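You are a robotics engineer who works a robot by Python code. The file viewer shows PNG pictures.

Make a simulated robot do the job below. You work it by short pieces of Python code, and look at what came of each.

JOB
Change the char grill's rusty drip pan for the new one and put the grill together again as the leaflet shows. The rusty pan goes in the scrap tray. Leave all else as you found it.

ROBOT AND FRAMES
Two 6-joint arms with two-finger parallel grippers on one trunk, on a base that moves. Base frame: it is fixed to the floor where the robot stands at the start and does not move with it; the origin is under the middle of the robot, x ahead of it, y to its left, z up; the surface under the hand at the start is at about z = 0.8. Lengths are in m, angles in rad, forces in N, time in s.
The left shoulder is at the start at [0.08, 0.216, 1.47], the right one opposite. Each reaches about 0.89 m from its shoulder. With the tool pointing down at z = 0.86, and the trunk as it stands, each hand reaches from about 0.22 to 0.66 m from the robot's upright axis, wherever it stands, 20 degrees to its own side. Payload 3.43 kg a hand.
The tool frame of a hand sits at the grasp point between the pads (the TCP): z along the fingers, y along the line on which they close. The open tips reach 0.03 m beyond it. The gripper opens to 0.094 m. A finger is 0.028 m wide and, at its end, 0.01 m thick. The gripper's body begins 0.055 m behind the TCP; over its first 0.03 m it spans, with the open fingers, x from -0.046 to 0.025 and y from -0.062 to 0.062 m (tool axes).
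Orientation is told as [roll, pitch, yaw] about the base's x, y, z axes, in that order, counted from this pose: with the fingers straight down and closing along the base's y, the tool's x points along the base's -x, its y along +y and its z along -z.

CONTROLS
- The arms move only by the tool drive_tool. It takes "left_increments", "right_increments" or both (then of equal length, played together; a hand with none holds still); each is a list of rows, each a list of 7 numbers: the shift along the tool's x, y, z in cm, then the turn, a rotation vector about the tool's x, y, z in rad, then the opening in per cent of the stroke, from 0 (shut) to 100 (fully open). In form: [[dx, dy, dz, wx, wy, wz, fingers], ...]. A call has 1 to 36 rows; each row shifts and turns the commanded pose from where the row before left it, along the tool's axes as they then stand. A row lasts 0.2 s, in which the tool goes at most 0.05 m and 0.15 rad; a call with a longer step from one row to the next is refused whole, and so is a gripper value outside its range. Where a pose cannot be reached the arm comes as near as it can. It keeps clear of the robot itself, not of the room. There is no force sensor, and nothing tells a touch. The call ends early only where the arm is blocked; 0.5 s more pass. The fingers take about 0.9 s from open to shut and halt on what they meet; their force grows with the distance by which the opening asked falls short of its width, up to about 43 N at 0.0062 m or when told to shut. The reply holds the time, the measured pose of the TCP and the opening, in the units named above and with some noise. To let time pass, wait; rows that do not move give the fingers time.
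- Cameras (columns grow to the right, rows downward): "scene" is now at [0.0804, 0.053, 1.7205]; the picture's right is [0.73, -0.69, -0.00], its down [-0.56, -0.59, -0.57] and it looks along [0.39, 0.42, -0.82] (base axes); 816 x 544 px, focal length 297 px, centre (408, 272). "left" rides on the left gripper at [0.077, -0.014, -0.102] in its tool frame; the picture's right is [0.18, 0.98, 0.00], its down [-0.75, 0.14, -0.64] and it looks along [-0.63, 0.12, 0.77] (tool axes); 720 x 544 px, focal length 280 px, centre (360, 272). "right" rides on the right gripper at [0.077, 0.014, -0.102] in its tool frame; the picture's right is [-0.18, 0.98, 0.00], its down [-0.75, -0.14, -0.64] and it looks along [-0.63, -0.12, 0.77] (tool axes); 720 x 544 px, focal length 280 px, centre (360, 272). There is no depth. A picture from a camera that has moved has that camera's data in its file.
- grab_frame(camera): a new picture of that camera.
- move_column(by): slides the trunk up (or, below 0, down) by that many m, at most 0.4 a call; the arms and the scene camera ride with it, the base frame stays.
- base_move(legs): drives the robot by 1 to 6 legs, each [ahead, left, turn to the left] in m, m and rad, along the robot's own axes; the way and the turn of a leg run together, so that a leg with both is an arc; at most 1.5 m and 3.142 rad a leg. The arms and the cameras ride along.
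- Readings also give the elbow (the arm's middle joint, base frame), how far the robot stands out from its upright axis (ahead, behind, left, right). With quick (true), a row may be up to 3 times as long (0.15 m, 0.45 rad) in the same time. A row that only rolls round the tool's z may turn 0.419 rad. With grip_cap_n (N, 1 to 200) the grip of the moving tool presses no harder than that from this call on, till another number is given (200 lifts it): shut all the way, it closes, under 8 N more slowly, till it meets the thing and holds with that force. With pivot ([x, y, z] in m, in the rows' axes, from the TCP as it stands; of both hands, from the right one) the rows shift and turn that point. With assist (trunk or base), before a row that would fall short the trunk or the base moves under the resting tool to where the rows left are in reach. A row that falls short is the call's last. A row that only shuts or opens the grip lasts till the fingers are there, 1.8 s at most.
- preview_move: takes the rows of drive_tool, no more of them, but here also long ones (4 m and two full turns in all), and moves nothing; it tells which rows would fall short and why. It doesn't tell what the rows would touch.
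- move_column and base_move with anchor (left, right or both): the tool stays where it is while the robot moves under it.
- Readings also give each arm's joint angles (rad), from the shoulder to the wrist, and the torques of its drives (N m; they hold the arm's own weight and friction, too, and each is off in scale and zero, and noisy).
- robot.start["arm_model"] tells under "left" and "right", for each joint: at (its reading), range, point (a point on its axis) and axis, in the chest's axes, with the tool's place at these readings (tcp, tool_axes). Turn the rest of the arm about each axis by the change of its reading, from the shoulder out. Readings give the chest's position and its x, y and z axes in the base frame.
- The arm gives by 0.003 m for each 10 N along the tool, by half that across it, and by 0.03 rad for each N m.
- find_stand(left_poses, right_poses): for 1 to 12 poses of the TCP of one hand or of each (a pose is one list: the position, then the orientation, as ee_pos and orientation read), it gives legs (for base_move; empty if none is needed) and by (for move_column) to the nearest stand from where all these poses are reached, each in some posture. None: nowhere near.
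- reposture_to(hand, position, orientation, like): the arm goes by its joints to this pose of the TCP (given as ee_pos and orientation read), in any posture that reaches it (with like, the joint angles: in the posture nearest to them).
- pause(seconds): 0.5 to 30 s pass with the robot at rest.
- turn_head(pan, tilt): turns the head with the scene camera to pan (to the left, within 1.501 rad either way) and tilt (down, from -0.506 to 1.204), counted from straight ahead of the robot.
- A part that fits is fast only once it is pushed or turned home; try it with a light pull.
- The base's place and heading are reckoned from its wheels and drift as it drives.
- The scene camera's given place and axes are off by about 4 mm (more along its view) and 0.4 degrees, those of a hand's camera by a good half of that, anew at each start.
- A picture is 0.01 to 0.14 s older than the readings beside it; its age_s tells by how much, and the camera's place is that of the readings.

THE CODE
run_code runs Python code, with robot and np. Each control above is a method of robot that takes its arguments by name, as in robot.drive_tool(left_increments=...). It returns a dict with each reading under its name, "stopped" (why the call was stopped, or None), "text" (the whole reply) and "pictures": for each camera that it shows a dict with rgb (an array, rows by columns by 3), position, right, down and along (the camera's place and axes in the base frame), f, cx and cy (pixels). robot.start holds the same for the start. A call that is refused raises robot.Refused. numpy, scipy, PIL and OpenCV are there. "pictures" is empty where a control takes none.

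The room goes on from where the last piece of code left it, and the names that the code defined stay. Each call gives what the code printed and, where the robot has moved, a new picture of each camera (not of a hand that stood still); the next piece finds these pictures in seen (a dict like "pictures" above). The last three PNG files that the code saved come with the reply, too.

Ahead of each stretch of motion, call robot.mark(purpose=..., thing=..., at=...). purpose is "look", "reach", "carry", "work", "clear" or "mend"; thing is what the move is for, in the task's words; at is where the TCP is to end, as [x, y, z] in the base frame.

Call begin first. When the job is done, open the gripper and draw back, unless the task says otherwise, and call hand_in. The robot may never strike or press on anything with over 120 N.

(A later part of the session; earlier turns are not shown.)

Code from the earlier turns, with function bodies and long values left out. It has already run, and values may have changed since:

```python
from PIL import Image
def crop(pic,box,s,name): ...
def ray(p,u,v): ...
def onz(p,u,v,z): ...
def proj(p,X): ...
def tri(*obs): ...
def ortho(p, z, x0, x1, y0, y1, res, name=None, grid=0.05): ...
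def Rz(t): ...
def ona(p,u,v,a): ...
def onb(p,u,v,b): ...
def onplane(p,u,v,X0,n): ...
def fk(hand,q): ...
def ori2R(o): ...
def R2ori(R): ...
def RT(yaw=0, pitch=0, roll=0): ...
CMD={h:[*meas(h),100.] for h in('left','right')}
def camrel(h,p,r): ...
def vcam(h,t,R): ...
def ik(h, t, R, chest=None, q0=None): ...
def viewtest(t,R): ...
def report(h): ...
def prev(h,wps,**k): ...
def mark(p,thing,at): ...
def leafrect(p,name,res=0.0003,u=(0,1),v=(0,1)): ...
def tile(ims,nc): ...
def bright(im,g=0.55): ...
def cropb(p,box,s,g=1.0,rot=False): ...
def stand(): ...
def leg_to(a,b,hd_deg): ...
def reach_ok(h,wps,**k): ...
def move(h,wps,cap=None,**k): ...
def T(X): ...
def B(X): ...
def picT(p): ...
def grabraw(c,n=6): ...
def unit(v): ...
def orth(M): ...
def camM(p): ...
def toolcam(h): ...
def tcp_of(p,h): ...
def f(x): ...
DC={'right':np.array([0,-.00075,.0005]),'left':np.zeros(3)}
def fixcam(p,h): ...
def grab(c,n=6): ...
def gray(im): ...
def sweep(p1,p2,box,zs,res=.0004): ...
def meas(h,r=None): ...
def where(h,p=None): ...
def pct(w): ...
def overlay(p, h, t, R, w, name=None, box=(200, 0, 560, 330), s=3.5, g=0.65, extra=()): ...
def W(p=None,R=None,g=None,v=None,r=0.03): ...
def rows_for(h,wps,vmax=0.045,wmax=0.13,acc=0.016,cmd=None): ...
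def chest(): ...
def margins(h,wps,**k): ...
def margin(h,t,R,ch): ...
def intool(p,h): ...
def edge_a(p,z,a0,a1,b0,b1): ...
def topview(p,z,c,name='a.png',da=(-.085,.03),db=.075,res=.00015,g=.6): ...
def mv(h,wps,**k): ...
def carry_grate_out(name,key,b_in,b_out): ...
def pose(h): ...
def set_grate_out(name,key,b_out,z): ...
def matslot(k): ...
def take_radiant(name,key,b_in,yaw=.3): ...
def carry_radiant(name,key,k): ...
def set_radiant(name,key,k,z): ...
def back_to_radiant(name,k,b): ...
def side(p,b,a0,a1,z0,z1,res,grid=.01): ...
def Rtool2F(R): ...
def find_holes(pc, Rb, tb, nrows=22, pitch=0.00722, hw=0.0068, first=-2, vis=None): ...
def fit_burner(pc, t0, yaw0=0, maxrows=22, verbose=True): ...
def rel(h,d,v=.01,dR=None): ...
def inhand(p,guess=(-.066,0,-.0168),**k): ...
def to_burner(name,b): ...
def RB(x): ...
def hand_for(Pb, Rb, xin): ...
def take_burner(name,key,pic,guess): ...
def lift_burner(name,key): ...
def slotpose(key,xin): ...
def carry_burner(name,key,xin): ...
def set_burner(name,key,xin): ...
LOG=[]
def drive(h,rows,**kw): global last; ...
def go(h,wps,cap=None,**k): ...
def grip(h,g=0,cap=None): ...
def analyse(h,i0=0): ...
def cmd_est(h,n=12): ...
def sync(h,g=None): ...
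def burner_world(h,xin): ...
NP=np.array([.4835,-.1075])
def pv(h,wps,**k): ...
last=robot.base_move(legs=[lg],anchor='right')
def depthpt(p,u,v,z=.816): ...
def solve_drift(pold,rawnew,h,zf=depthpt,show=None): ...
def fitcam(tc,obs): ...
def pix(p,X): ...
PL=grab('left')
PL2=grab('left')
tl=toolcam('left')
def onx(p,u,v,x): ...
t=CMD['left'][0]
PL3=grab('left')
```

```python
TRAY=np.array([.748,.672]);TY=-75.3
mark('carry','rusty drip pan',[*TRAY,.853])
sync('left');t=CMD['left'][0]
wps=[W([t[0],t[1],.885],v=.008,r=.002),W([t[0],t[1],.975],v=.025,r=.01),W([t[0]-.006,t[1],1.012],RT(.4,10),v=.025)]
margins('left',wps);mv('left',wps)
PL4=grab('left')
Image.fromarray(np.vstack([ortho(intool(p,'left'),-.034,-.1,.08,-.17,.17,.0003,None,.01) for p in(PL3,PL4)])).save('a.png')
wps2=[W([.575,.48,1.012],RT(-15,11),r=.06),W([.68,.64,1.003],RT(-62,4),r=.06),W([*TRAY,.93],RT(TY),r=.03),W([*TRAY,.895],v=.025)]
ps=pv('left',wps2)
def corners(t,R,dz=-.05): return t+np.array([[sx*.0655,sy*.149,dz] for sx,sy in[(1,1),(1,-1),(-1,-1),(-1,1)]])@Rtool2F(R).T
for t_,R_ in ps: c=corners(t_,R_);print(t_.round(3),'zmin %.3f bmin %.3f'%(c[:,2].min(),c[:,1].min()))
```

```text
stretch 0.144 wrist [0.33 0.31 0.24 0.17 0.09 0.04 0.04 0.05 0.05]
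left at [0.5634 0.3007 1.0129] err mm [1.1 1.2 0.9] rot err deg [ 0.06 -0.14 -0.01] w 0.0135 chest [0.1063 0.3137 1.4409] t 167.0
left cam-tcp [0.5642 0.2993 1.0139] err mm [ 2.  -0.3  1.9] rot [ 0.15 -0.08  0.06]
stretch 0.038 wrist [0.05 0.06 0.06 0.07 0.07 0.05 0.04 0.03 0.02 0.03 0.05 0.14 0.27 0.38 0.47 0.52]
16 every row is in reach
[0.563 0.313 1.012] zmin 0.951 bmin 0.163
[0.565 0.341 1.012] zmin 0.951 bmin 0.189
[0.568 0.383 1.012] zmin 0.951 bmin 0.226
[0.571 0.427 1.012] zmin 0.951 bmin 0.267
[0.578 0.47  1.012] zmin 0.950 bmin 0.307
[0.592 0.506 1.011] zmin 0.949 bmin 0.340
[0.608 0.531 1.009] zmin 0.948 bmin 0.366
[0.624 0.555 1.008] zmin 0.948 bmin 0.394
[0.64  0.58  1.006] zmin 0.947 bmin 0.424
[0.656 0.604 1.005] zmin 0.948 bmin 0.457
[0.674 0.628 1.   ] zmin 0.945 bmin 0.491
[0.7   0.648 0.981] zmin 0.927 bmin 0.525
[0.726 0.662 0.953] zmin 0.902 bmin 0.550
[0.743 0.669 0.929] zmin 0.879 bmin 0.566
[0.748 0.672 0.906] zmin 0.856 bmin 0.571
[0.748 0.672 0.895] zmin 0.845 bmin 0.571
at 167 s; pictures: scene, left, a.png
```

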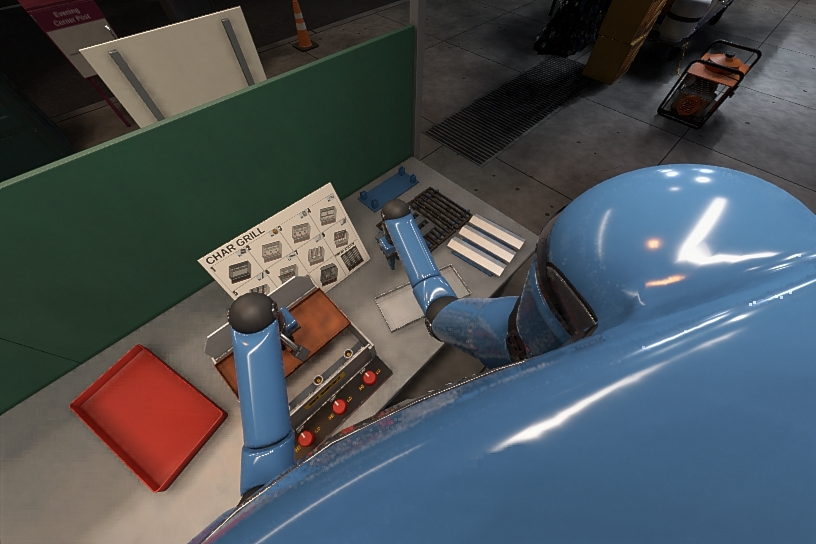

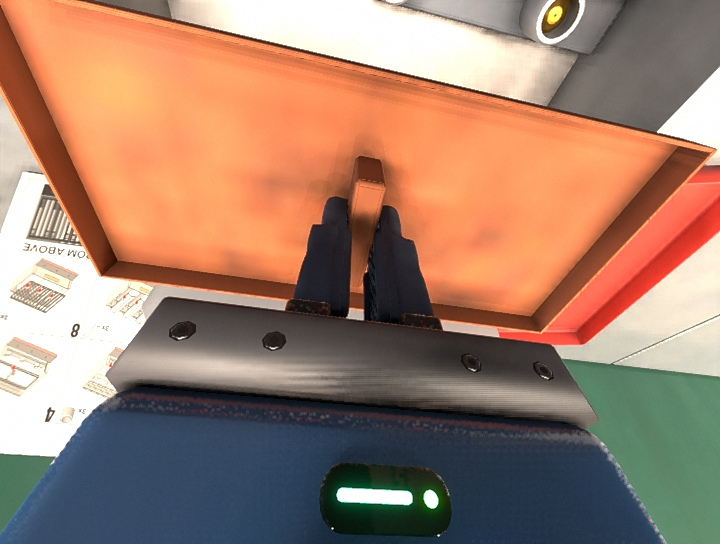

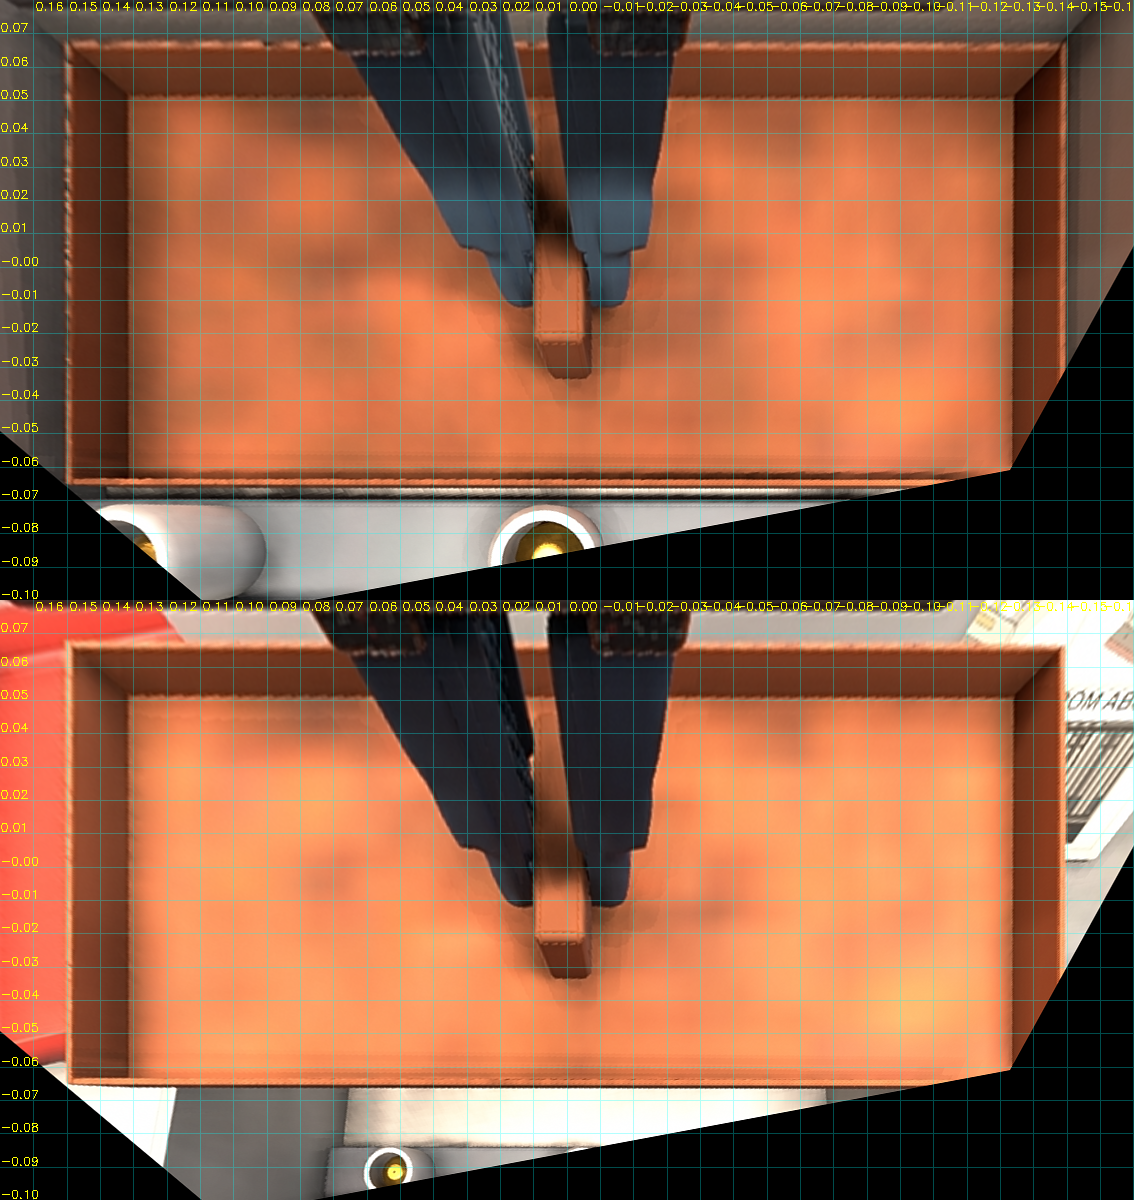

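```python
mv('left',wps2)
PL5=grab('left');s11=grab('scene')
Image.fromarray(np.hstack([ortho(p,.826,.52,1.0,.5,.86,.0006,None,.02) for p in(PL5,s11)])).save('a.png')
```

```text
left at [0.7477 0.6701 0.8952] err mm [-0.3 -1.9  0.2] rot err deg [ 0.24  0.   -0.07] w 0.0135 chest [0.1061 0.3141 1.441 ] t 170.8
left cam-tcp [0.7465 0.6722 0.8956] err mm [-1.5  0.2  0.6] rot [ 0.29 -0.04  0.01]
at 171 s; pictures: scene, left, a.png
```

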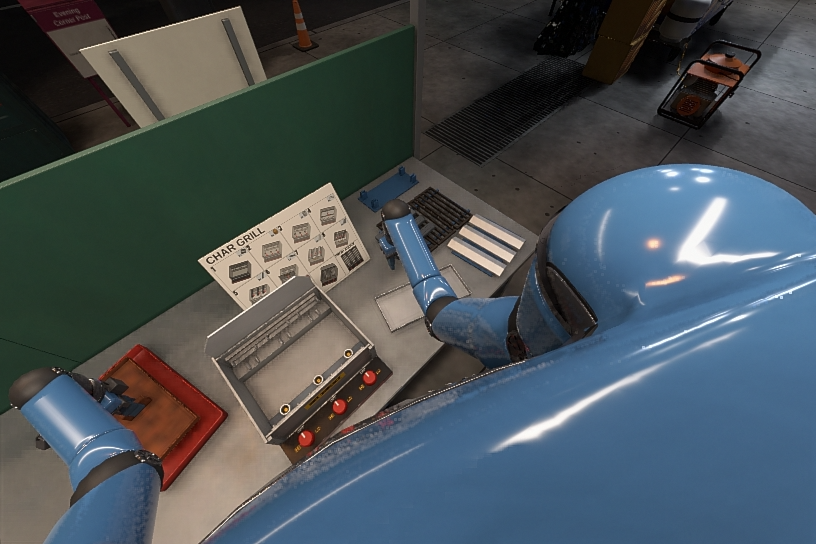

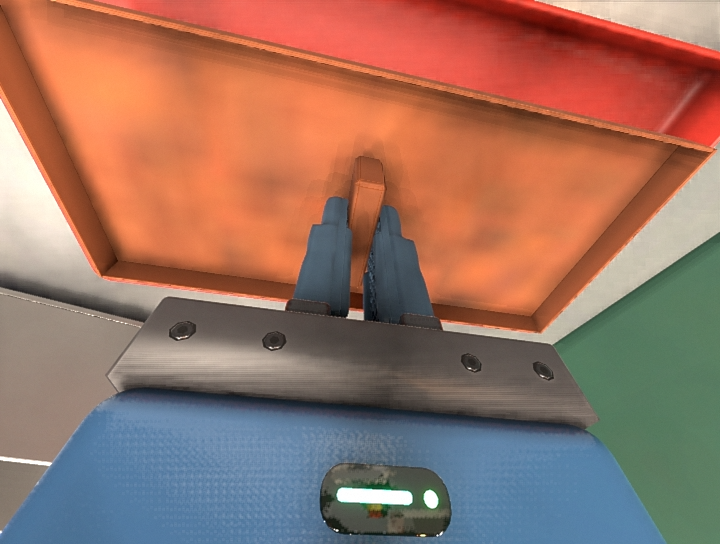

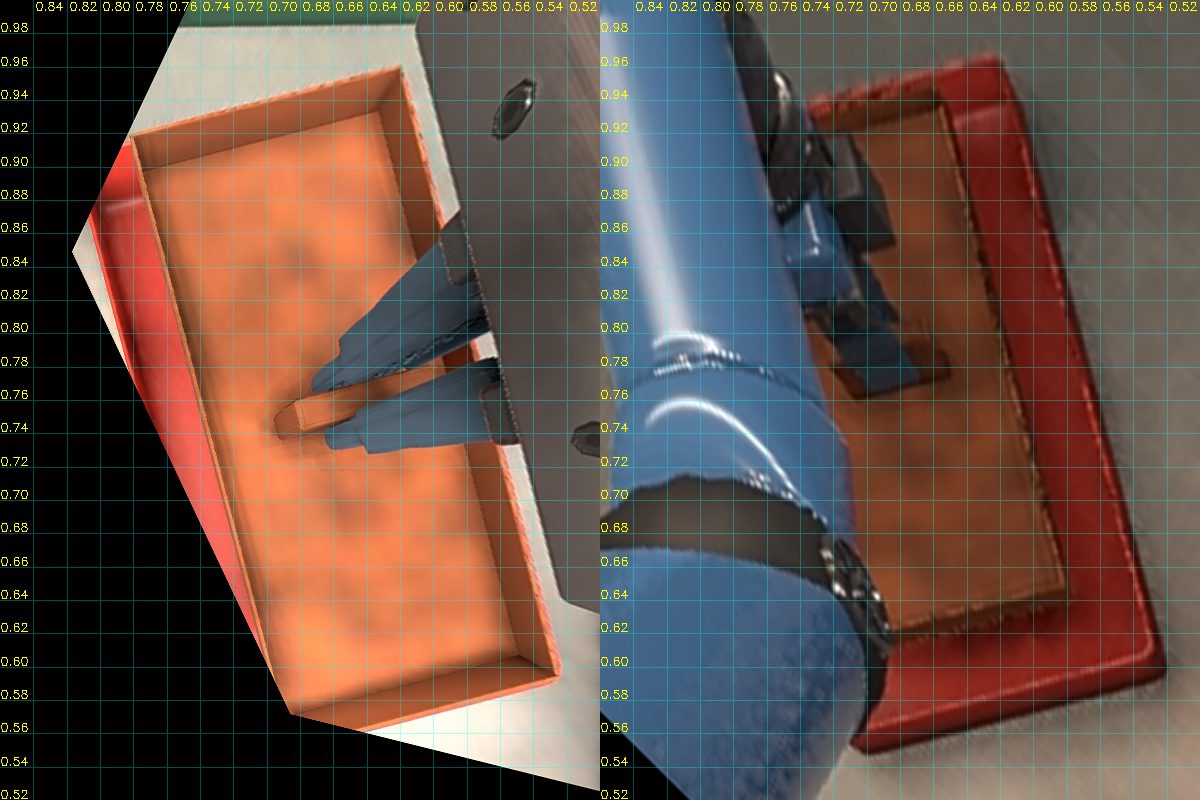

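```python
mv('left',[W([.750,.672,.868],v=.02,r=.002),W([.750,.672,.8545],v=.008)])
PL6=grab('left');print(last['left_joint torques'])
mark('clear','rusty drip pan',[.69,.70,.96])
grip('left',pct(.034));PL7=grab('left')
Image.fromarray(np.vstack([ortho(intool(p,'left'),-.034,-.1,.08,-.17,.17,.0003,None,.01) for p in(PL6,PL7)])).save('a.png')
sync('left');t=CMD['left'][0]
mv('left',[W([t[0],t[1],.90],r=.02),W([.66,.71,.96],RT(-45),pct(.06))])
```

```text
left at [0.749  0.6716 0.855 ] err mm [-1.  -0.4  0.5] rot err deg [0.25 0.07 0.17] w 0.0135 chest [0.1063 0.3142 1.441 ] t 171.9
left cam-tcp [0.7481 0.6716 0.8562] err mm [-1.9 -0.4  1.7] rot [0.24 0.02 0.1 ]
[0.16, 13.69, -1.07, 7.72, -0.06, -0.18, 0.09]
left at [0.7491 0.6736 0.8582] err mm [-0.9  1.6  3.7] rot err deg [ 0.28 -0.04  0.17] w 0.0336 chest [0.1048 0.3142 1.442 ] t 172.7
left at [0.6606 0.7111 0.9593] err mm [ 0.6  1.1 -0.7] rot err deg [-0.04  0.12 -0.06] w 0.0597 chest [0.1052 0.3144 1.442 ] t 175.6
left cam-tcp [0.6587 0.7098 0.9597] err mm [-1.3 -0.2 -0.3] rot [-0.07  0.   -0.02]
at 176 s; pictures: scene, left, a.png
```

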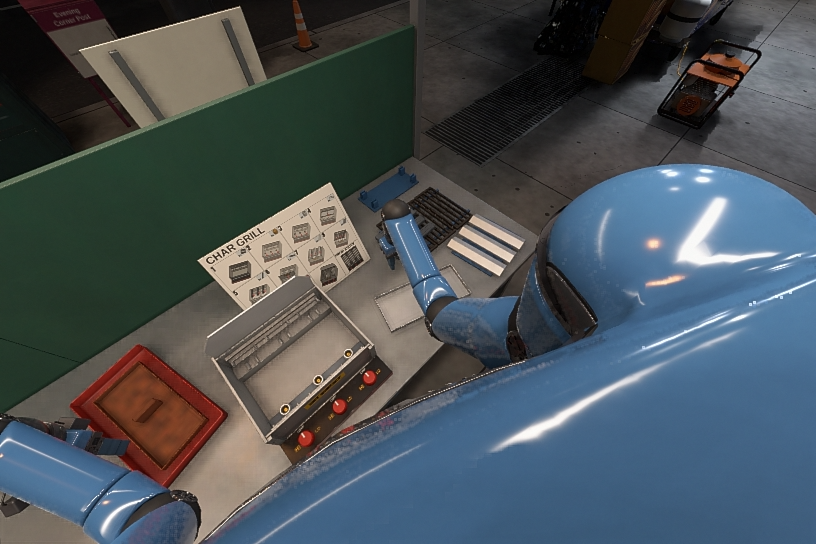

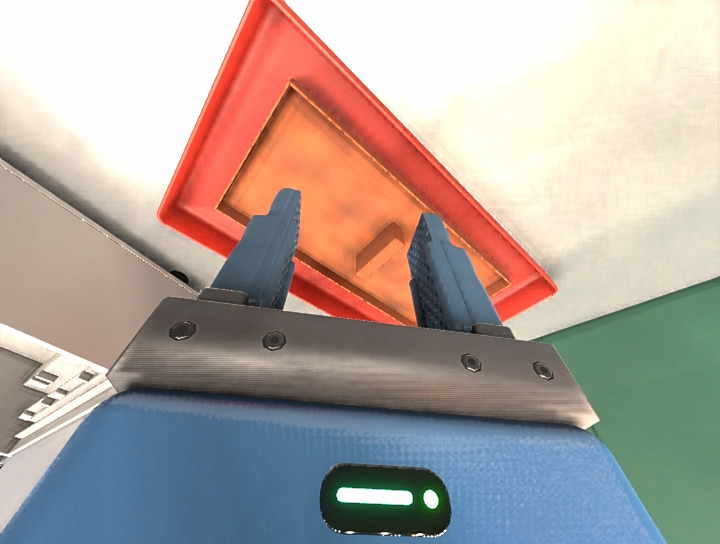

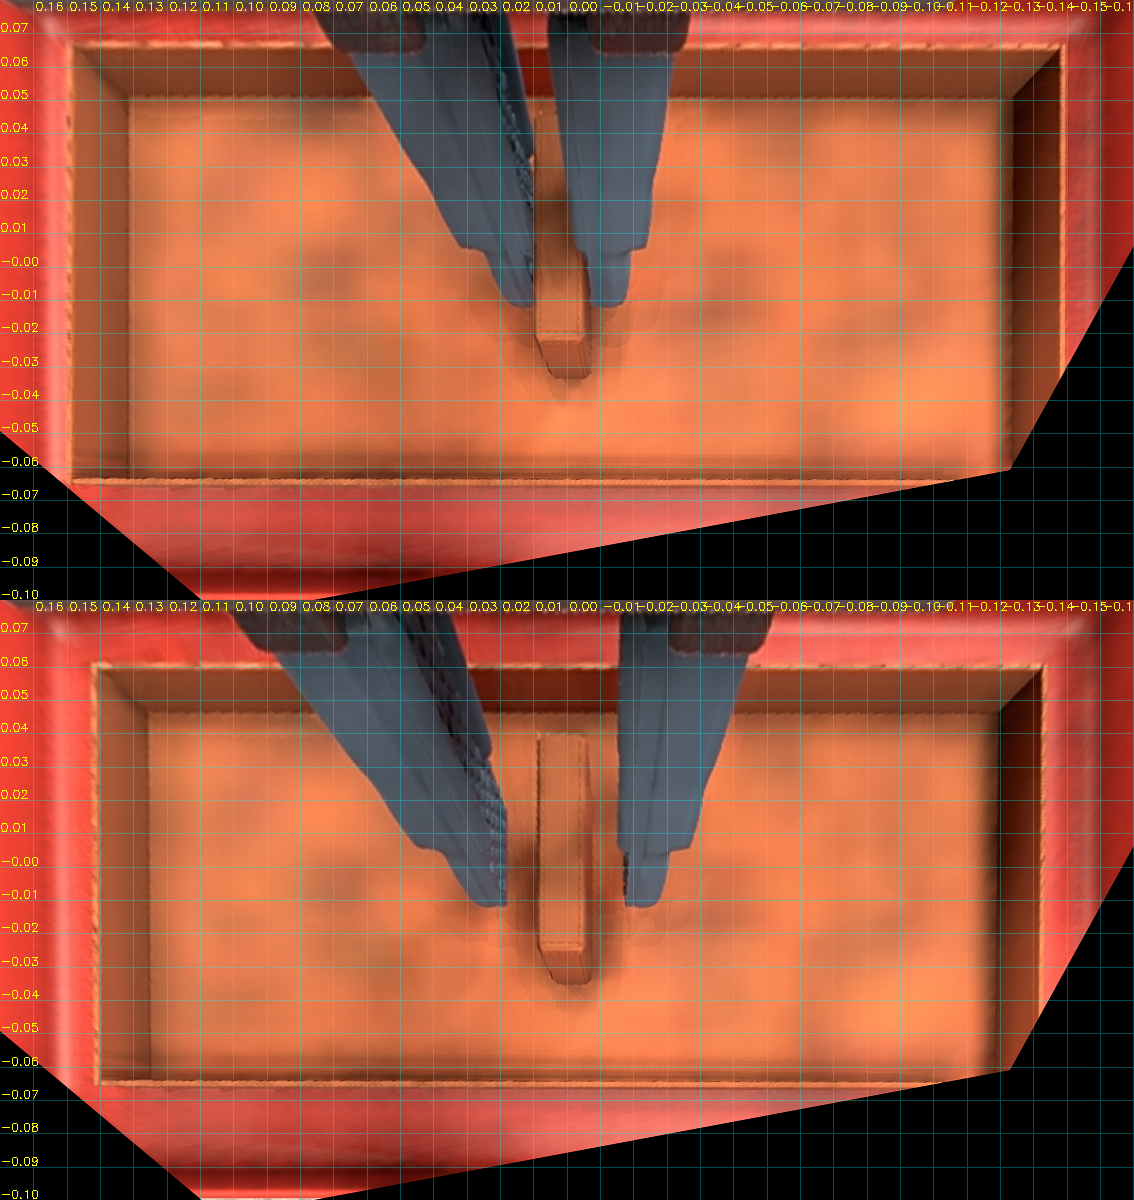

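```python
mark('reach','new drip pan',[*NP,.85])
mv('right',[W([NP[0]+.003,NP[1]-.001,.905],RT(-17),r=.02),W([*NP,.885],v=.02)])
NP1=grab('right')
Image.fromarray(np.vstack([bright(ortho(intool(NP1,'right'),z-NP1['tcp'][2],-.09,.08,-.17,.17,.00027,None,.01),.8) for z in(.8165,.838)])).save('a.png')
print(NP1['tcp'])
```

```text
right at [ 0.4821 -0.1086  0.8847] err mm [-1.4 -1.1 -0.3] rot err deg [ 0.17 -0.23  0.07] w 0.0365 chest [0.1052 0.3144 1.442 ] t 177.2
right cam-tcp [ 0.4834 -0.1081  0.8833] err mm [-0.1 -0.6 -1.7] rot [ 0.05 -0.26  0.08]
[ 0.4834 -0.1081  0.8833]
at 177 s; pictures: scene, right, a.png
```

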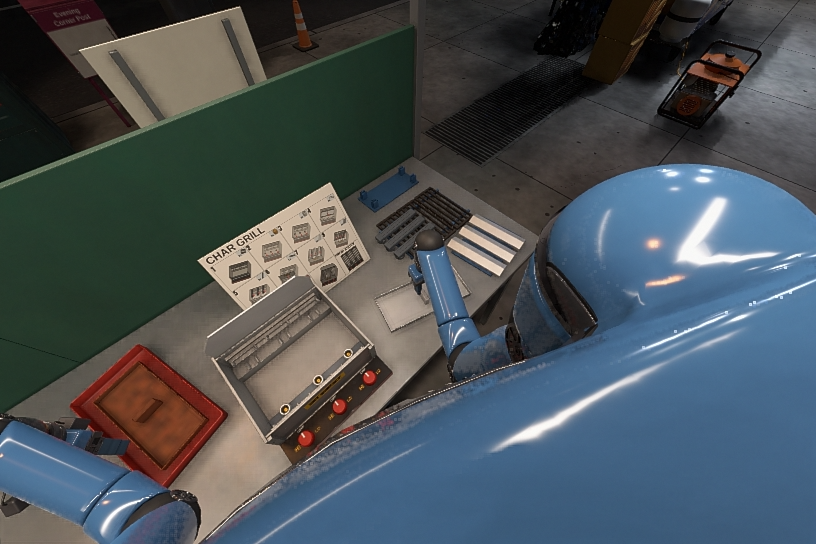

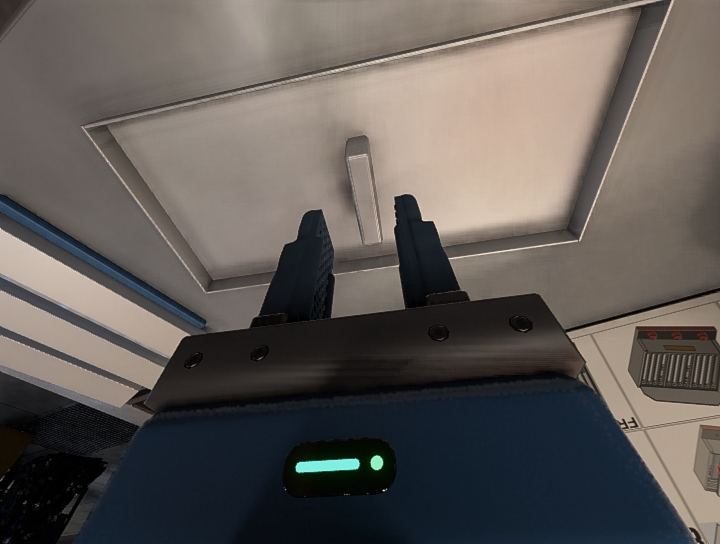

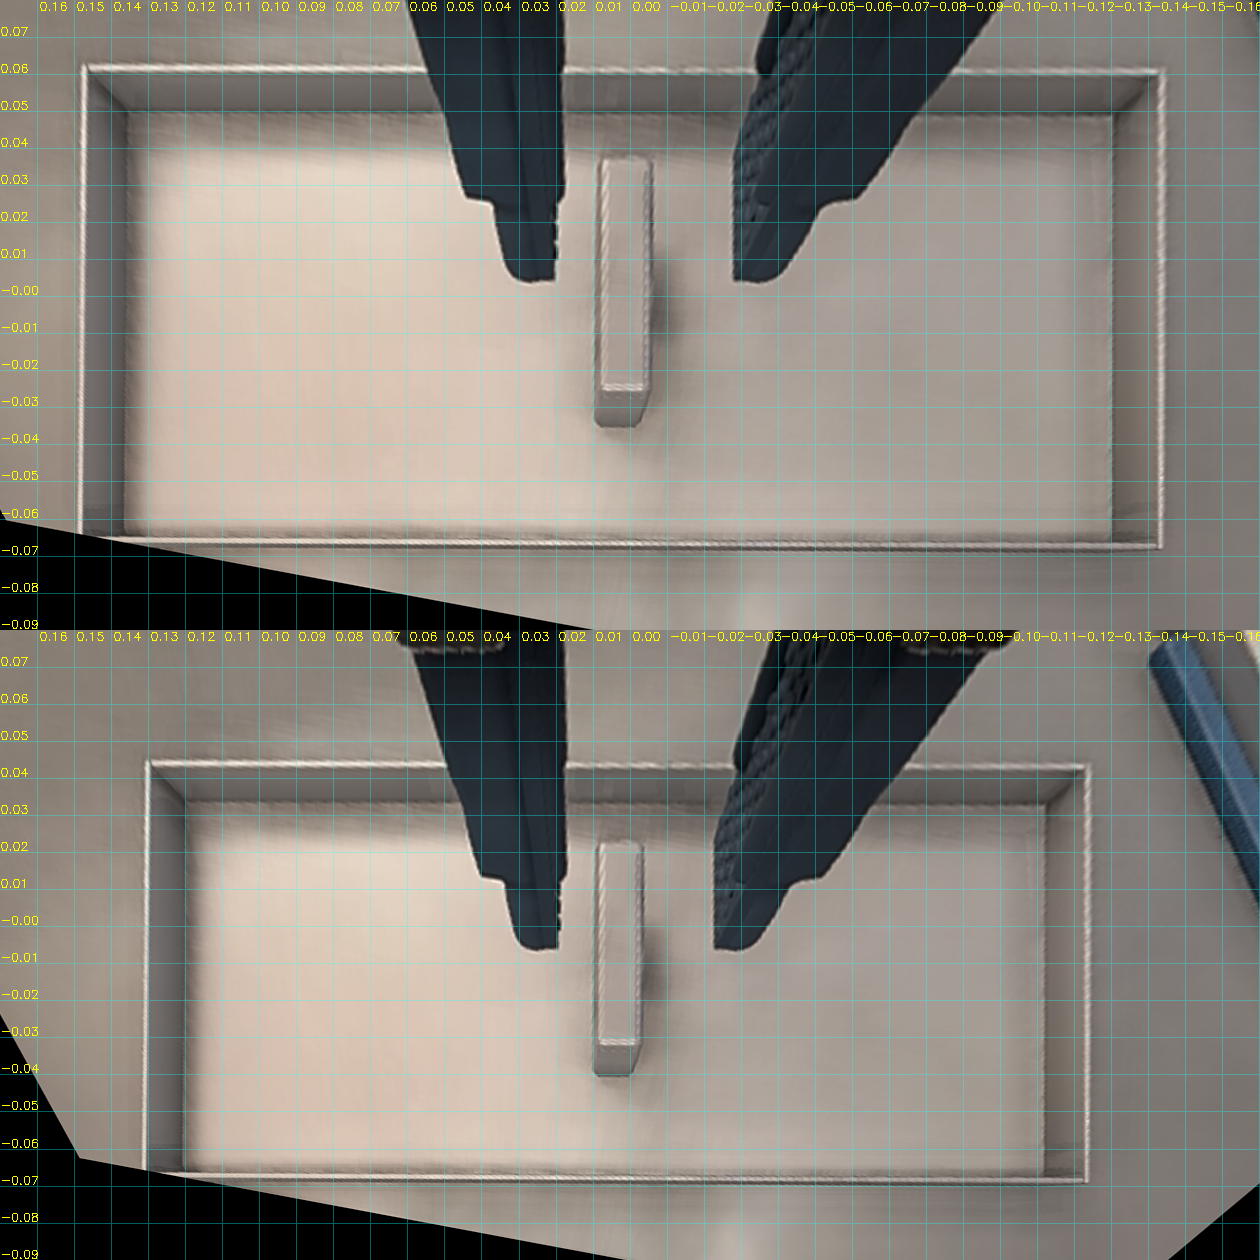

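```python
t,R=pose('right');F=Rtool2F(R);yaw=np.degrees(np.arctan2(F[1,0],F[0,0]))-.27
tg=t+F@np.array([-.0016,.0022,0]);tg[2]=.846
mv('right',[W(tg,RT(yaw),v=.018)])
grip('right',0);NP2=grab('right');print(pose('right')[0])
assert .011<last['right_width']<.0155
mark('carry','new drip pan',[.569,.301,.869])
sync('right');t=CMD['right'][0]
wps=[W([t[0],t[1],.88],v=.02,r=.015),W([.52,-.085,.985],RT(-6,7),r=.03),W([.545,.0,1.012],RT(0,9),r=.04),W([.562,.301,1.012],RT(.4,7))]
ps=pv('right',wps)
for t_,R_ in ps: c=corners(t_,R_,-.048);print(t_.round(3),'zmin %.3f bmax %.3f amax %.3f'%(c[:,2].min(),c[:,1].max(),c[:,0].max()))
Image.fromarray(bright(ortho(intool(NP2,'right'),-.0315,-.09,.08,-.17,.17,.00027,None,.01),.8)).save('a.png')
```

```text
right at [ 0.4823 -0.1054  0.8467] err mm [0.4 0.4 0.7] rot err deg [-0.31  0.16 -0.25] w 0.0365 chest [0.1051 0.3144 1.442 ] t 178.2
right cam-tcp [ 0.4834 -0.1048  0.8469] err mm [1.5 1.  0.9] rot [-0.3   0.22 -0.21]
right at [ 0.482  -0.1058  0.8464] err mm [ 0.1 -0.   0.4] rot err deg [-0.2   0.12 -0.14] w 0.0136 chest [0.105  0.3144 1.4419] t 179.0
[ 0.4821 -0.1055  0.8461]
stretch 0.142 wrist [0.38 0.33 0.27 0.21 0.14 0.1  0.08 0.07 0.06 0.06 0.05 0.06 0.06 0.07 0.08 0.09]
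16 every row is in reach
[ 0.482 -0.106  0.859] zmin 0.811 bmax 0.056 amax 0.589
[ 0.483 -0.105  0.878] zmin 0.830 bmax 0.056 amax 0.589
[ 0.49  -0.101  0.902] zmin 0.852 bmax 0.059 amax 0.593
[ 0.503 -0.094  0.937] zmin 0.885 bmax 0.064 amax 0.599
[ 0.515 -0.087  0.97 ] zmin 0.915 bmax 0.069 amax 0.604
[ 0.526 -0.065  0.991] zmin 0.935 bmax 0.088 amax 0.609
[ 0.536 -0.031  1.002] zmin 0.945 bmax 0.120 amax 0.613
[0.544 0.01  1.01 ] zmin 0.953 bmax 0.159 amax 0.617
[0.548 0.053 1.012] zmin 0.955 bmax 0.202 amax 0.620
[0.55  0.096 1.012] zmin 0.955 bmax 0.245 amax 0.623
[0.553 0.139 1.012] zmin 0.955 bmax 0.288 amax 0.625
[0.555 0.182 1.012] zmin 0.956 bmax 0.331 amax 0.627
[0.558 0.225 1.012] zmin 0.956 bmax 0.374 amax 0.630
[0.56  0.264 1.012] zmin 0.956 bmax 0.414 amax 0.632
[0.561 0.29  1.012] zmin 0.956 bmax 0.439 amax 0.633
[0.562 0.301 1.012] zmin 0.956 bmax 0.450 amax 0.634
at 179 s; pictures: scene, right, a.png
```

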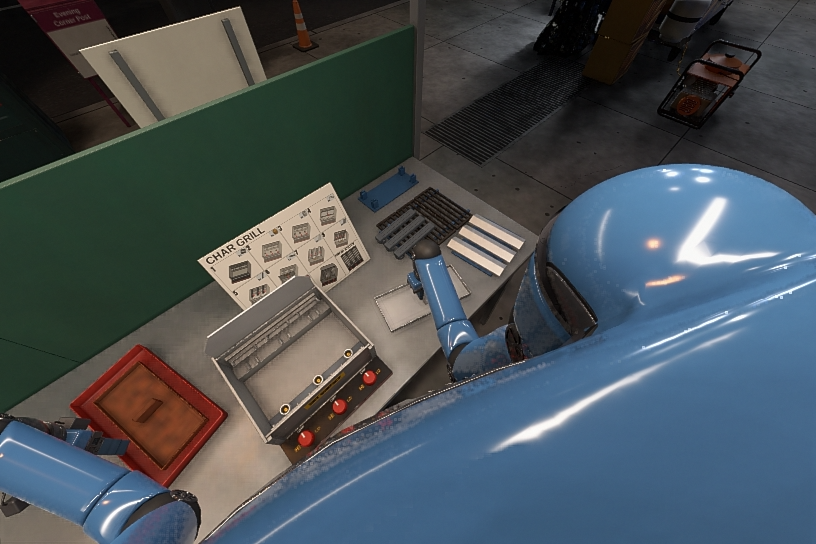

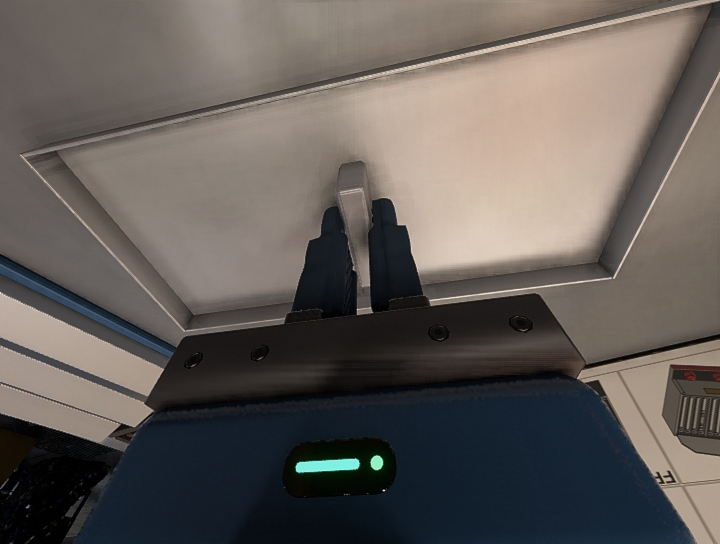

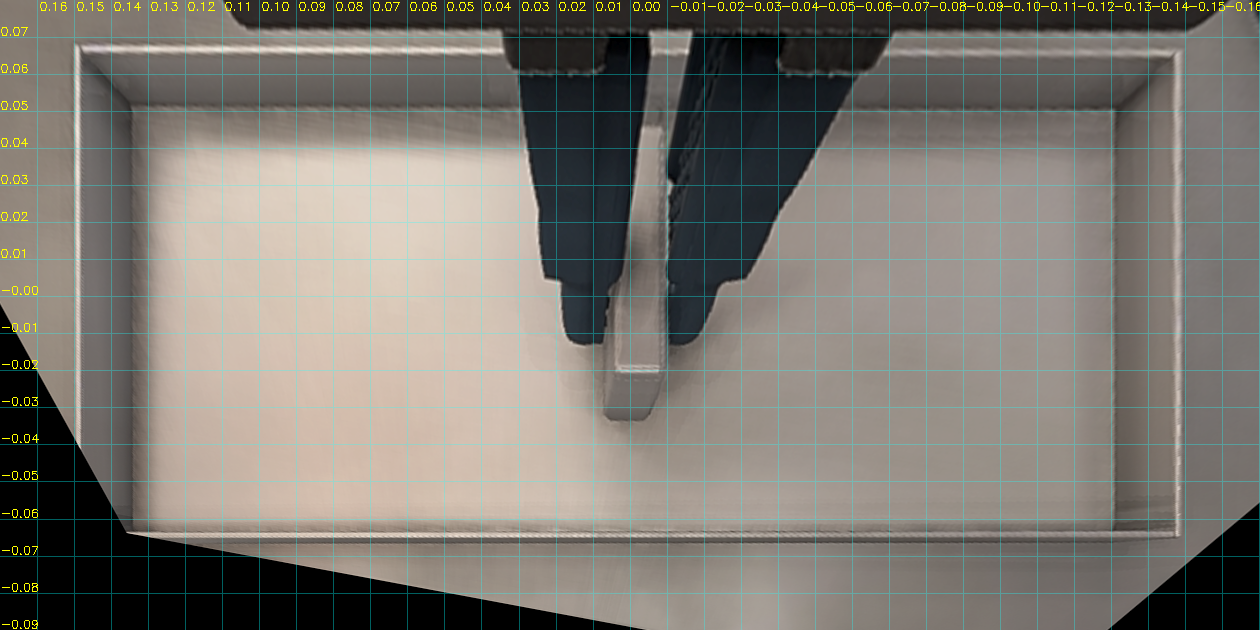

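```python
wps=[W([t[0],t[1],.88],v=.02,r=.015),W([.52,-.085,.988],RT(-6,7),r=.03),W([.545,-.01,1.012],RT(0,9),r=.04),W([.562,.24,1.012],RT(.4,5),r=.03),W([.567,.3005,.997],RT(.5,0))]
mv('right',wps)
NP3=grab('right');s12=grab('scene')
Image.fromarray(np.vstack([bright(ortho(NP3,z,.43,.68,.12,.48,.0003,None,.01),.7) for z in(.939,)]+[bright(ortho(NP3,.866,.45,.52,.12,.48,.0003,None,.01),.7),bright(ortho(intool(NP3,'right'),-.0315,-.09,.08,-.18,.18,.0003,None,.01),.8)])).save('a.png')
```

```text
right at [0.5696 0.3025 0.9994] err mm [2.6 2.  2.4] rot err deg [0.06 0.06 0.11] w 0.0136 chest [0.1057 0.3148 1.441 ] t 182.7
right cam-tcp [0.5684 0.3031 0.9971] err mm [1.4 2.6 0.1] rot [-0.11 -0.05  0.13]
at 183 s; pictures: scene, right, a.png
```

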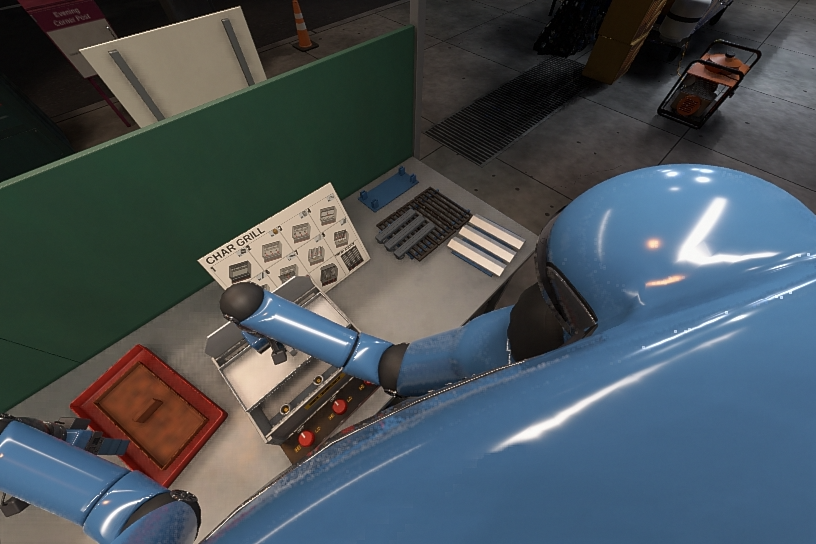

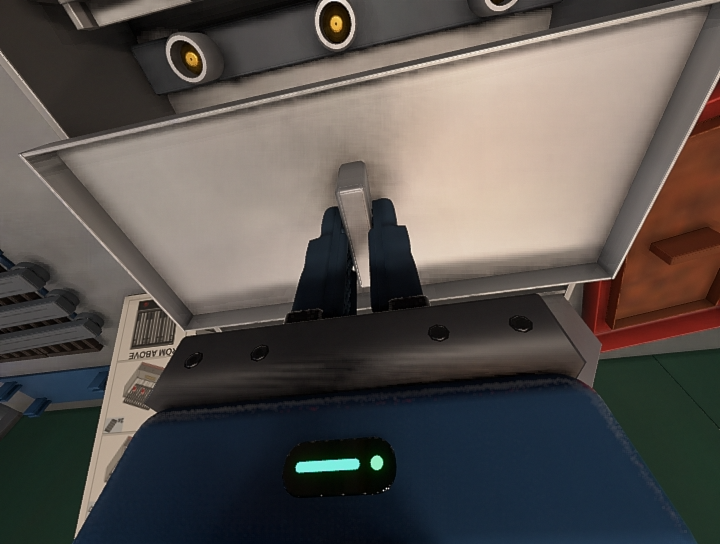

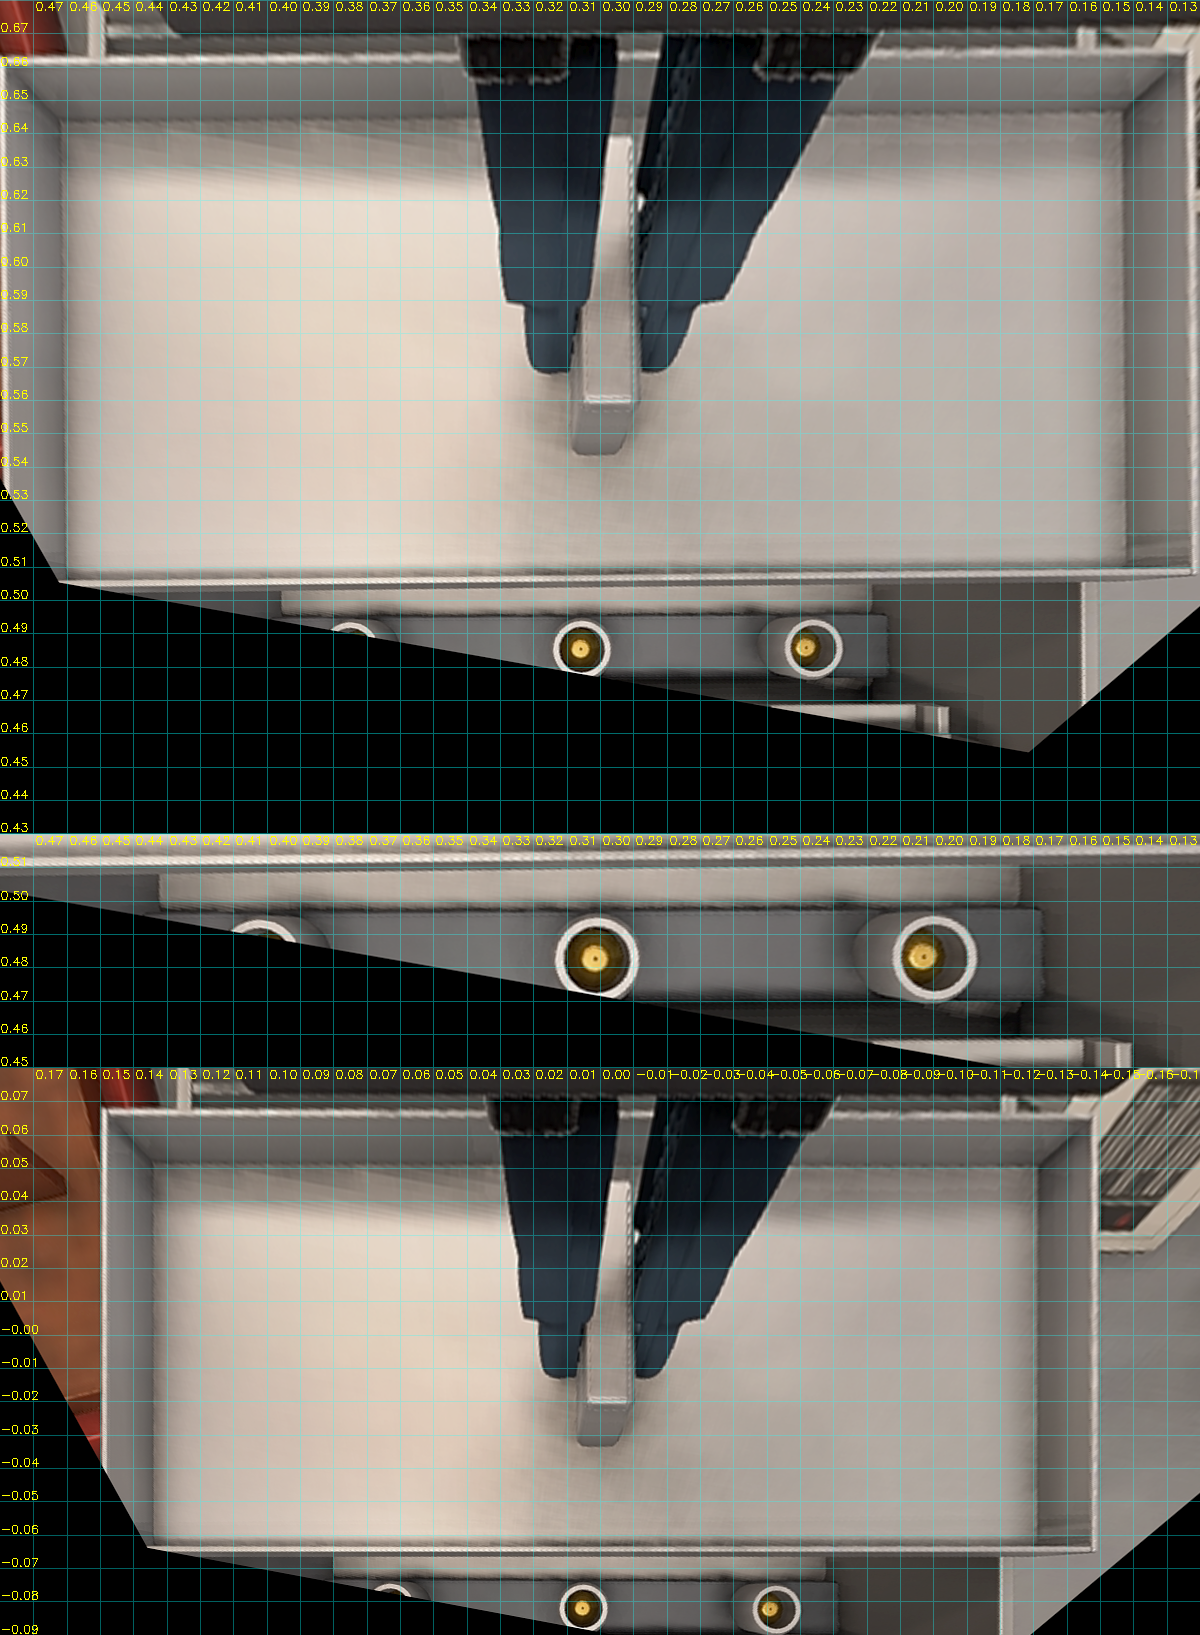

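```python
mv('right',[W([.5675,.3005,.988],RT(.45),v=.01,r=.003),W([.5675,.3005,.905],v=.02)])
NP4=grab('right')
Image.fromarray(np.vstack([bright(ortho(NP4,.84,.46,.53,.12,.48,.0003,None,.01),.7),bright(ortho(NP4,.866,.46,.53,.12,.48,.0003,None,.01),.7),bright(ortho(intool(NP4,'right'),-.0315,-.1,.08,-.18,.18,.0003,None,.01),.8)])).save('a.png')
```

```text
right at [0.5674 0.3013 0.9039] err mm [-0.1  0.8 -1.1] rot err deg [0.06 0.06 0.16] w 0.0136 chest [0.106  0.3152 1.4411] t 184.3
right cam-tcp [0.5671 0.3005 0.9048] err mm [-0.4  0.  -0.2] rot [ 0.01 -0.01  0.11]
at 184 s; pictures: scene, right, a.png
```

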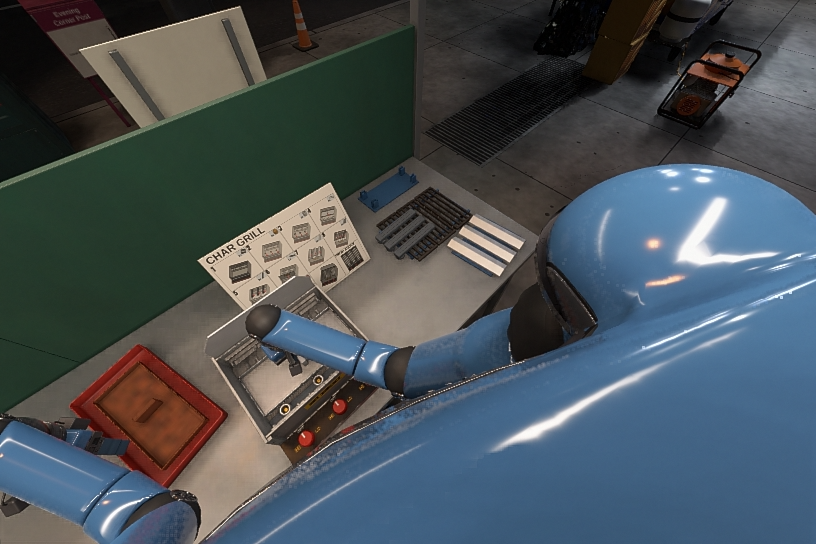

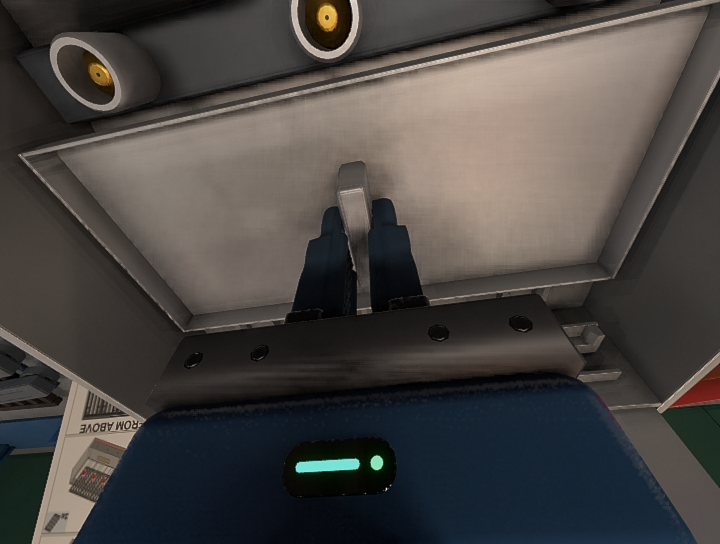

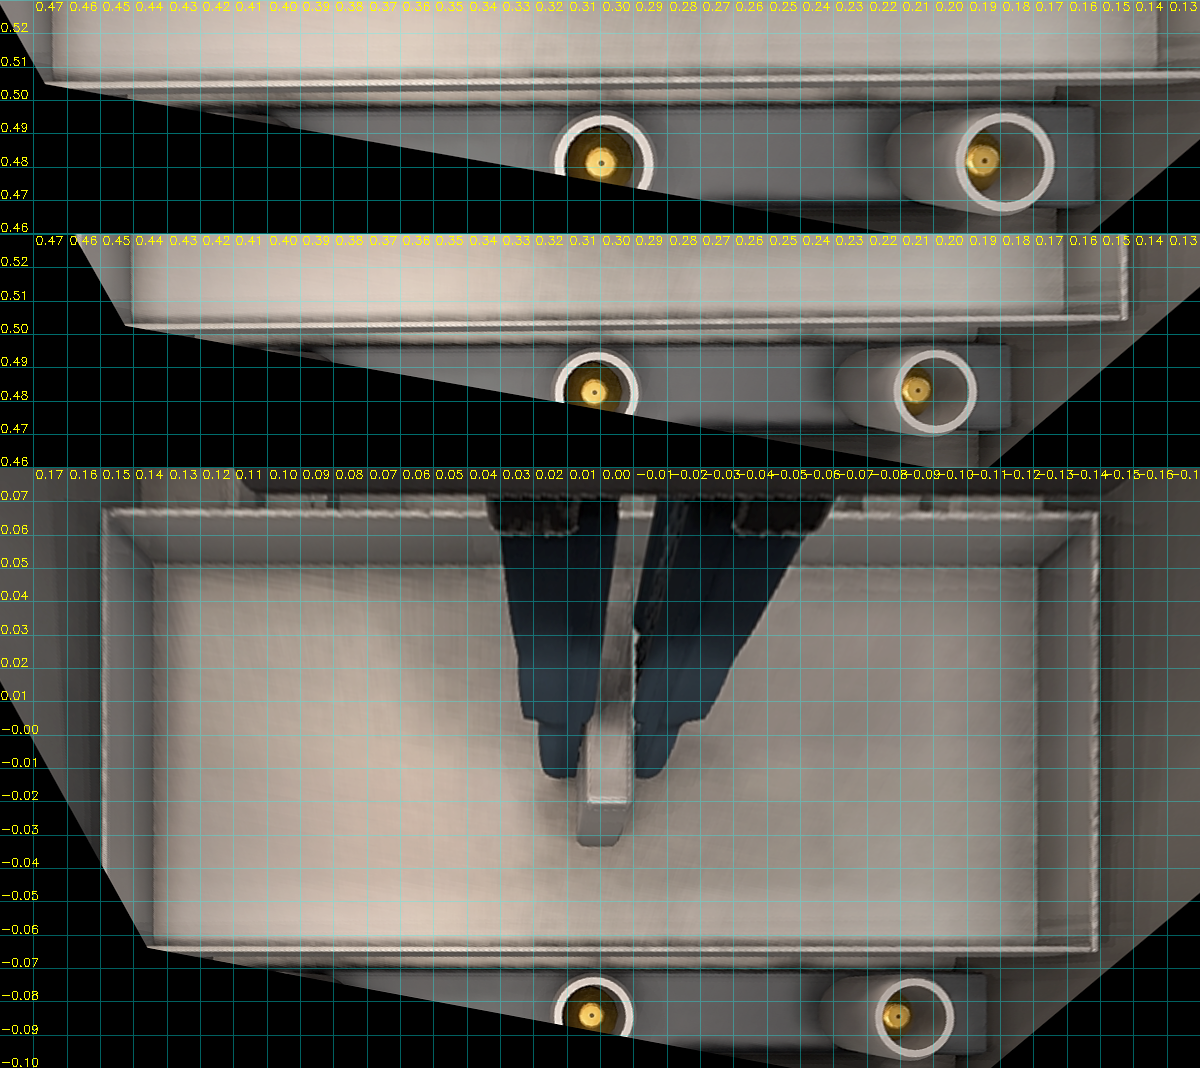

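```python
tq0=last['right_joint torques']
mv('right',[W([.5675,.3005,.878],v=.015,r=.002),W([.5675,.3005,.8665],v=.006)]);LOG[-1]['wt']=.1
print(tq0,last['right_joint torques'])
NP5=grab('right')
Image.fromarray(np.vstack([bright(ortho(NP5,.8375,.47,.66,.12,.48,.0003,None,.01),.7),bright(ortho(intool(NP5,'right'),-.0315,-.1,.08,-.18,.18,.0003,None,.01),.8)])).save('a.png')
```

```text
right at [0.5685 0.3007 0.8697] err mm [1.  0.2 3.2] rot err deg [0.01 0.16 0.12] w 0.0136 chest [0.1051 0.314  1.4417] t 185.6
right cam-tcp [0.5681 0.3021 0.8694] err mm [0.6 1.6 2.9] rot [-0.15  0.04  0.22]
[-0.03, 13.99, 0.55, 9.39, 0.18, 0.31, -0.04] [0.33, 10.84, 0.47, 6.74, 0.07, 0.36, -0.02]
at 186 s; pictures: scene, right, a.png
```

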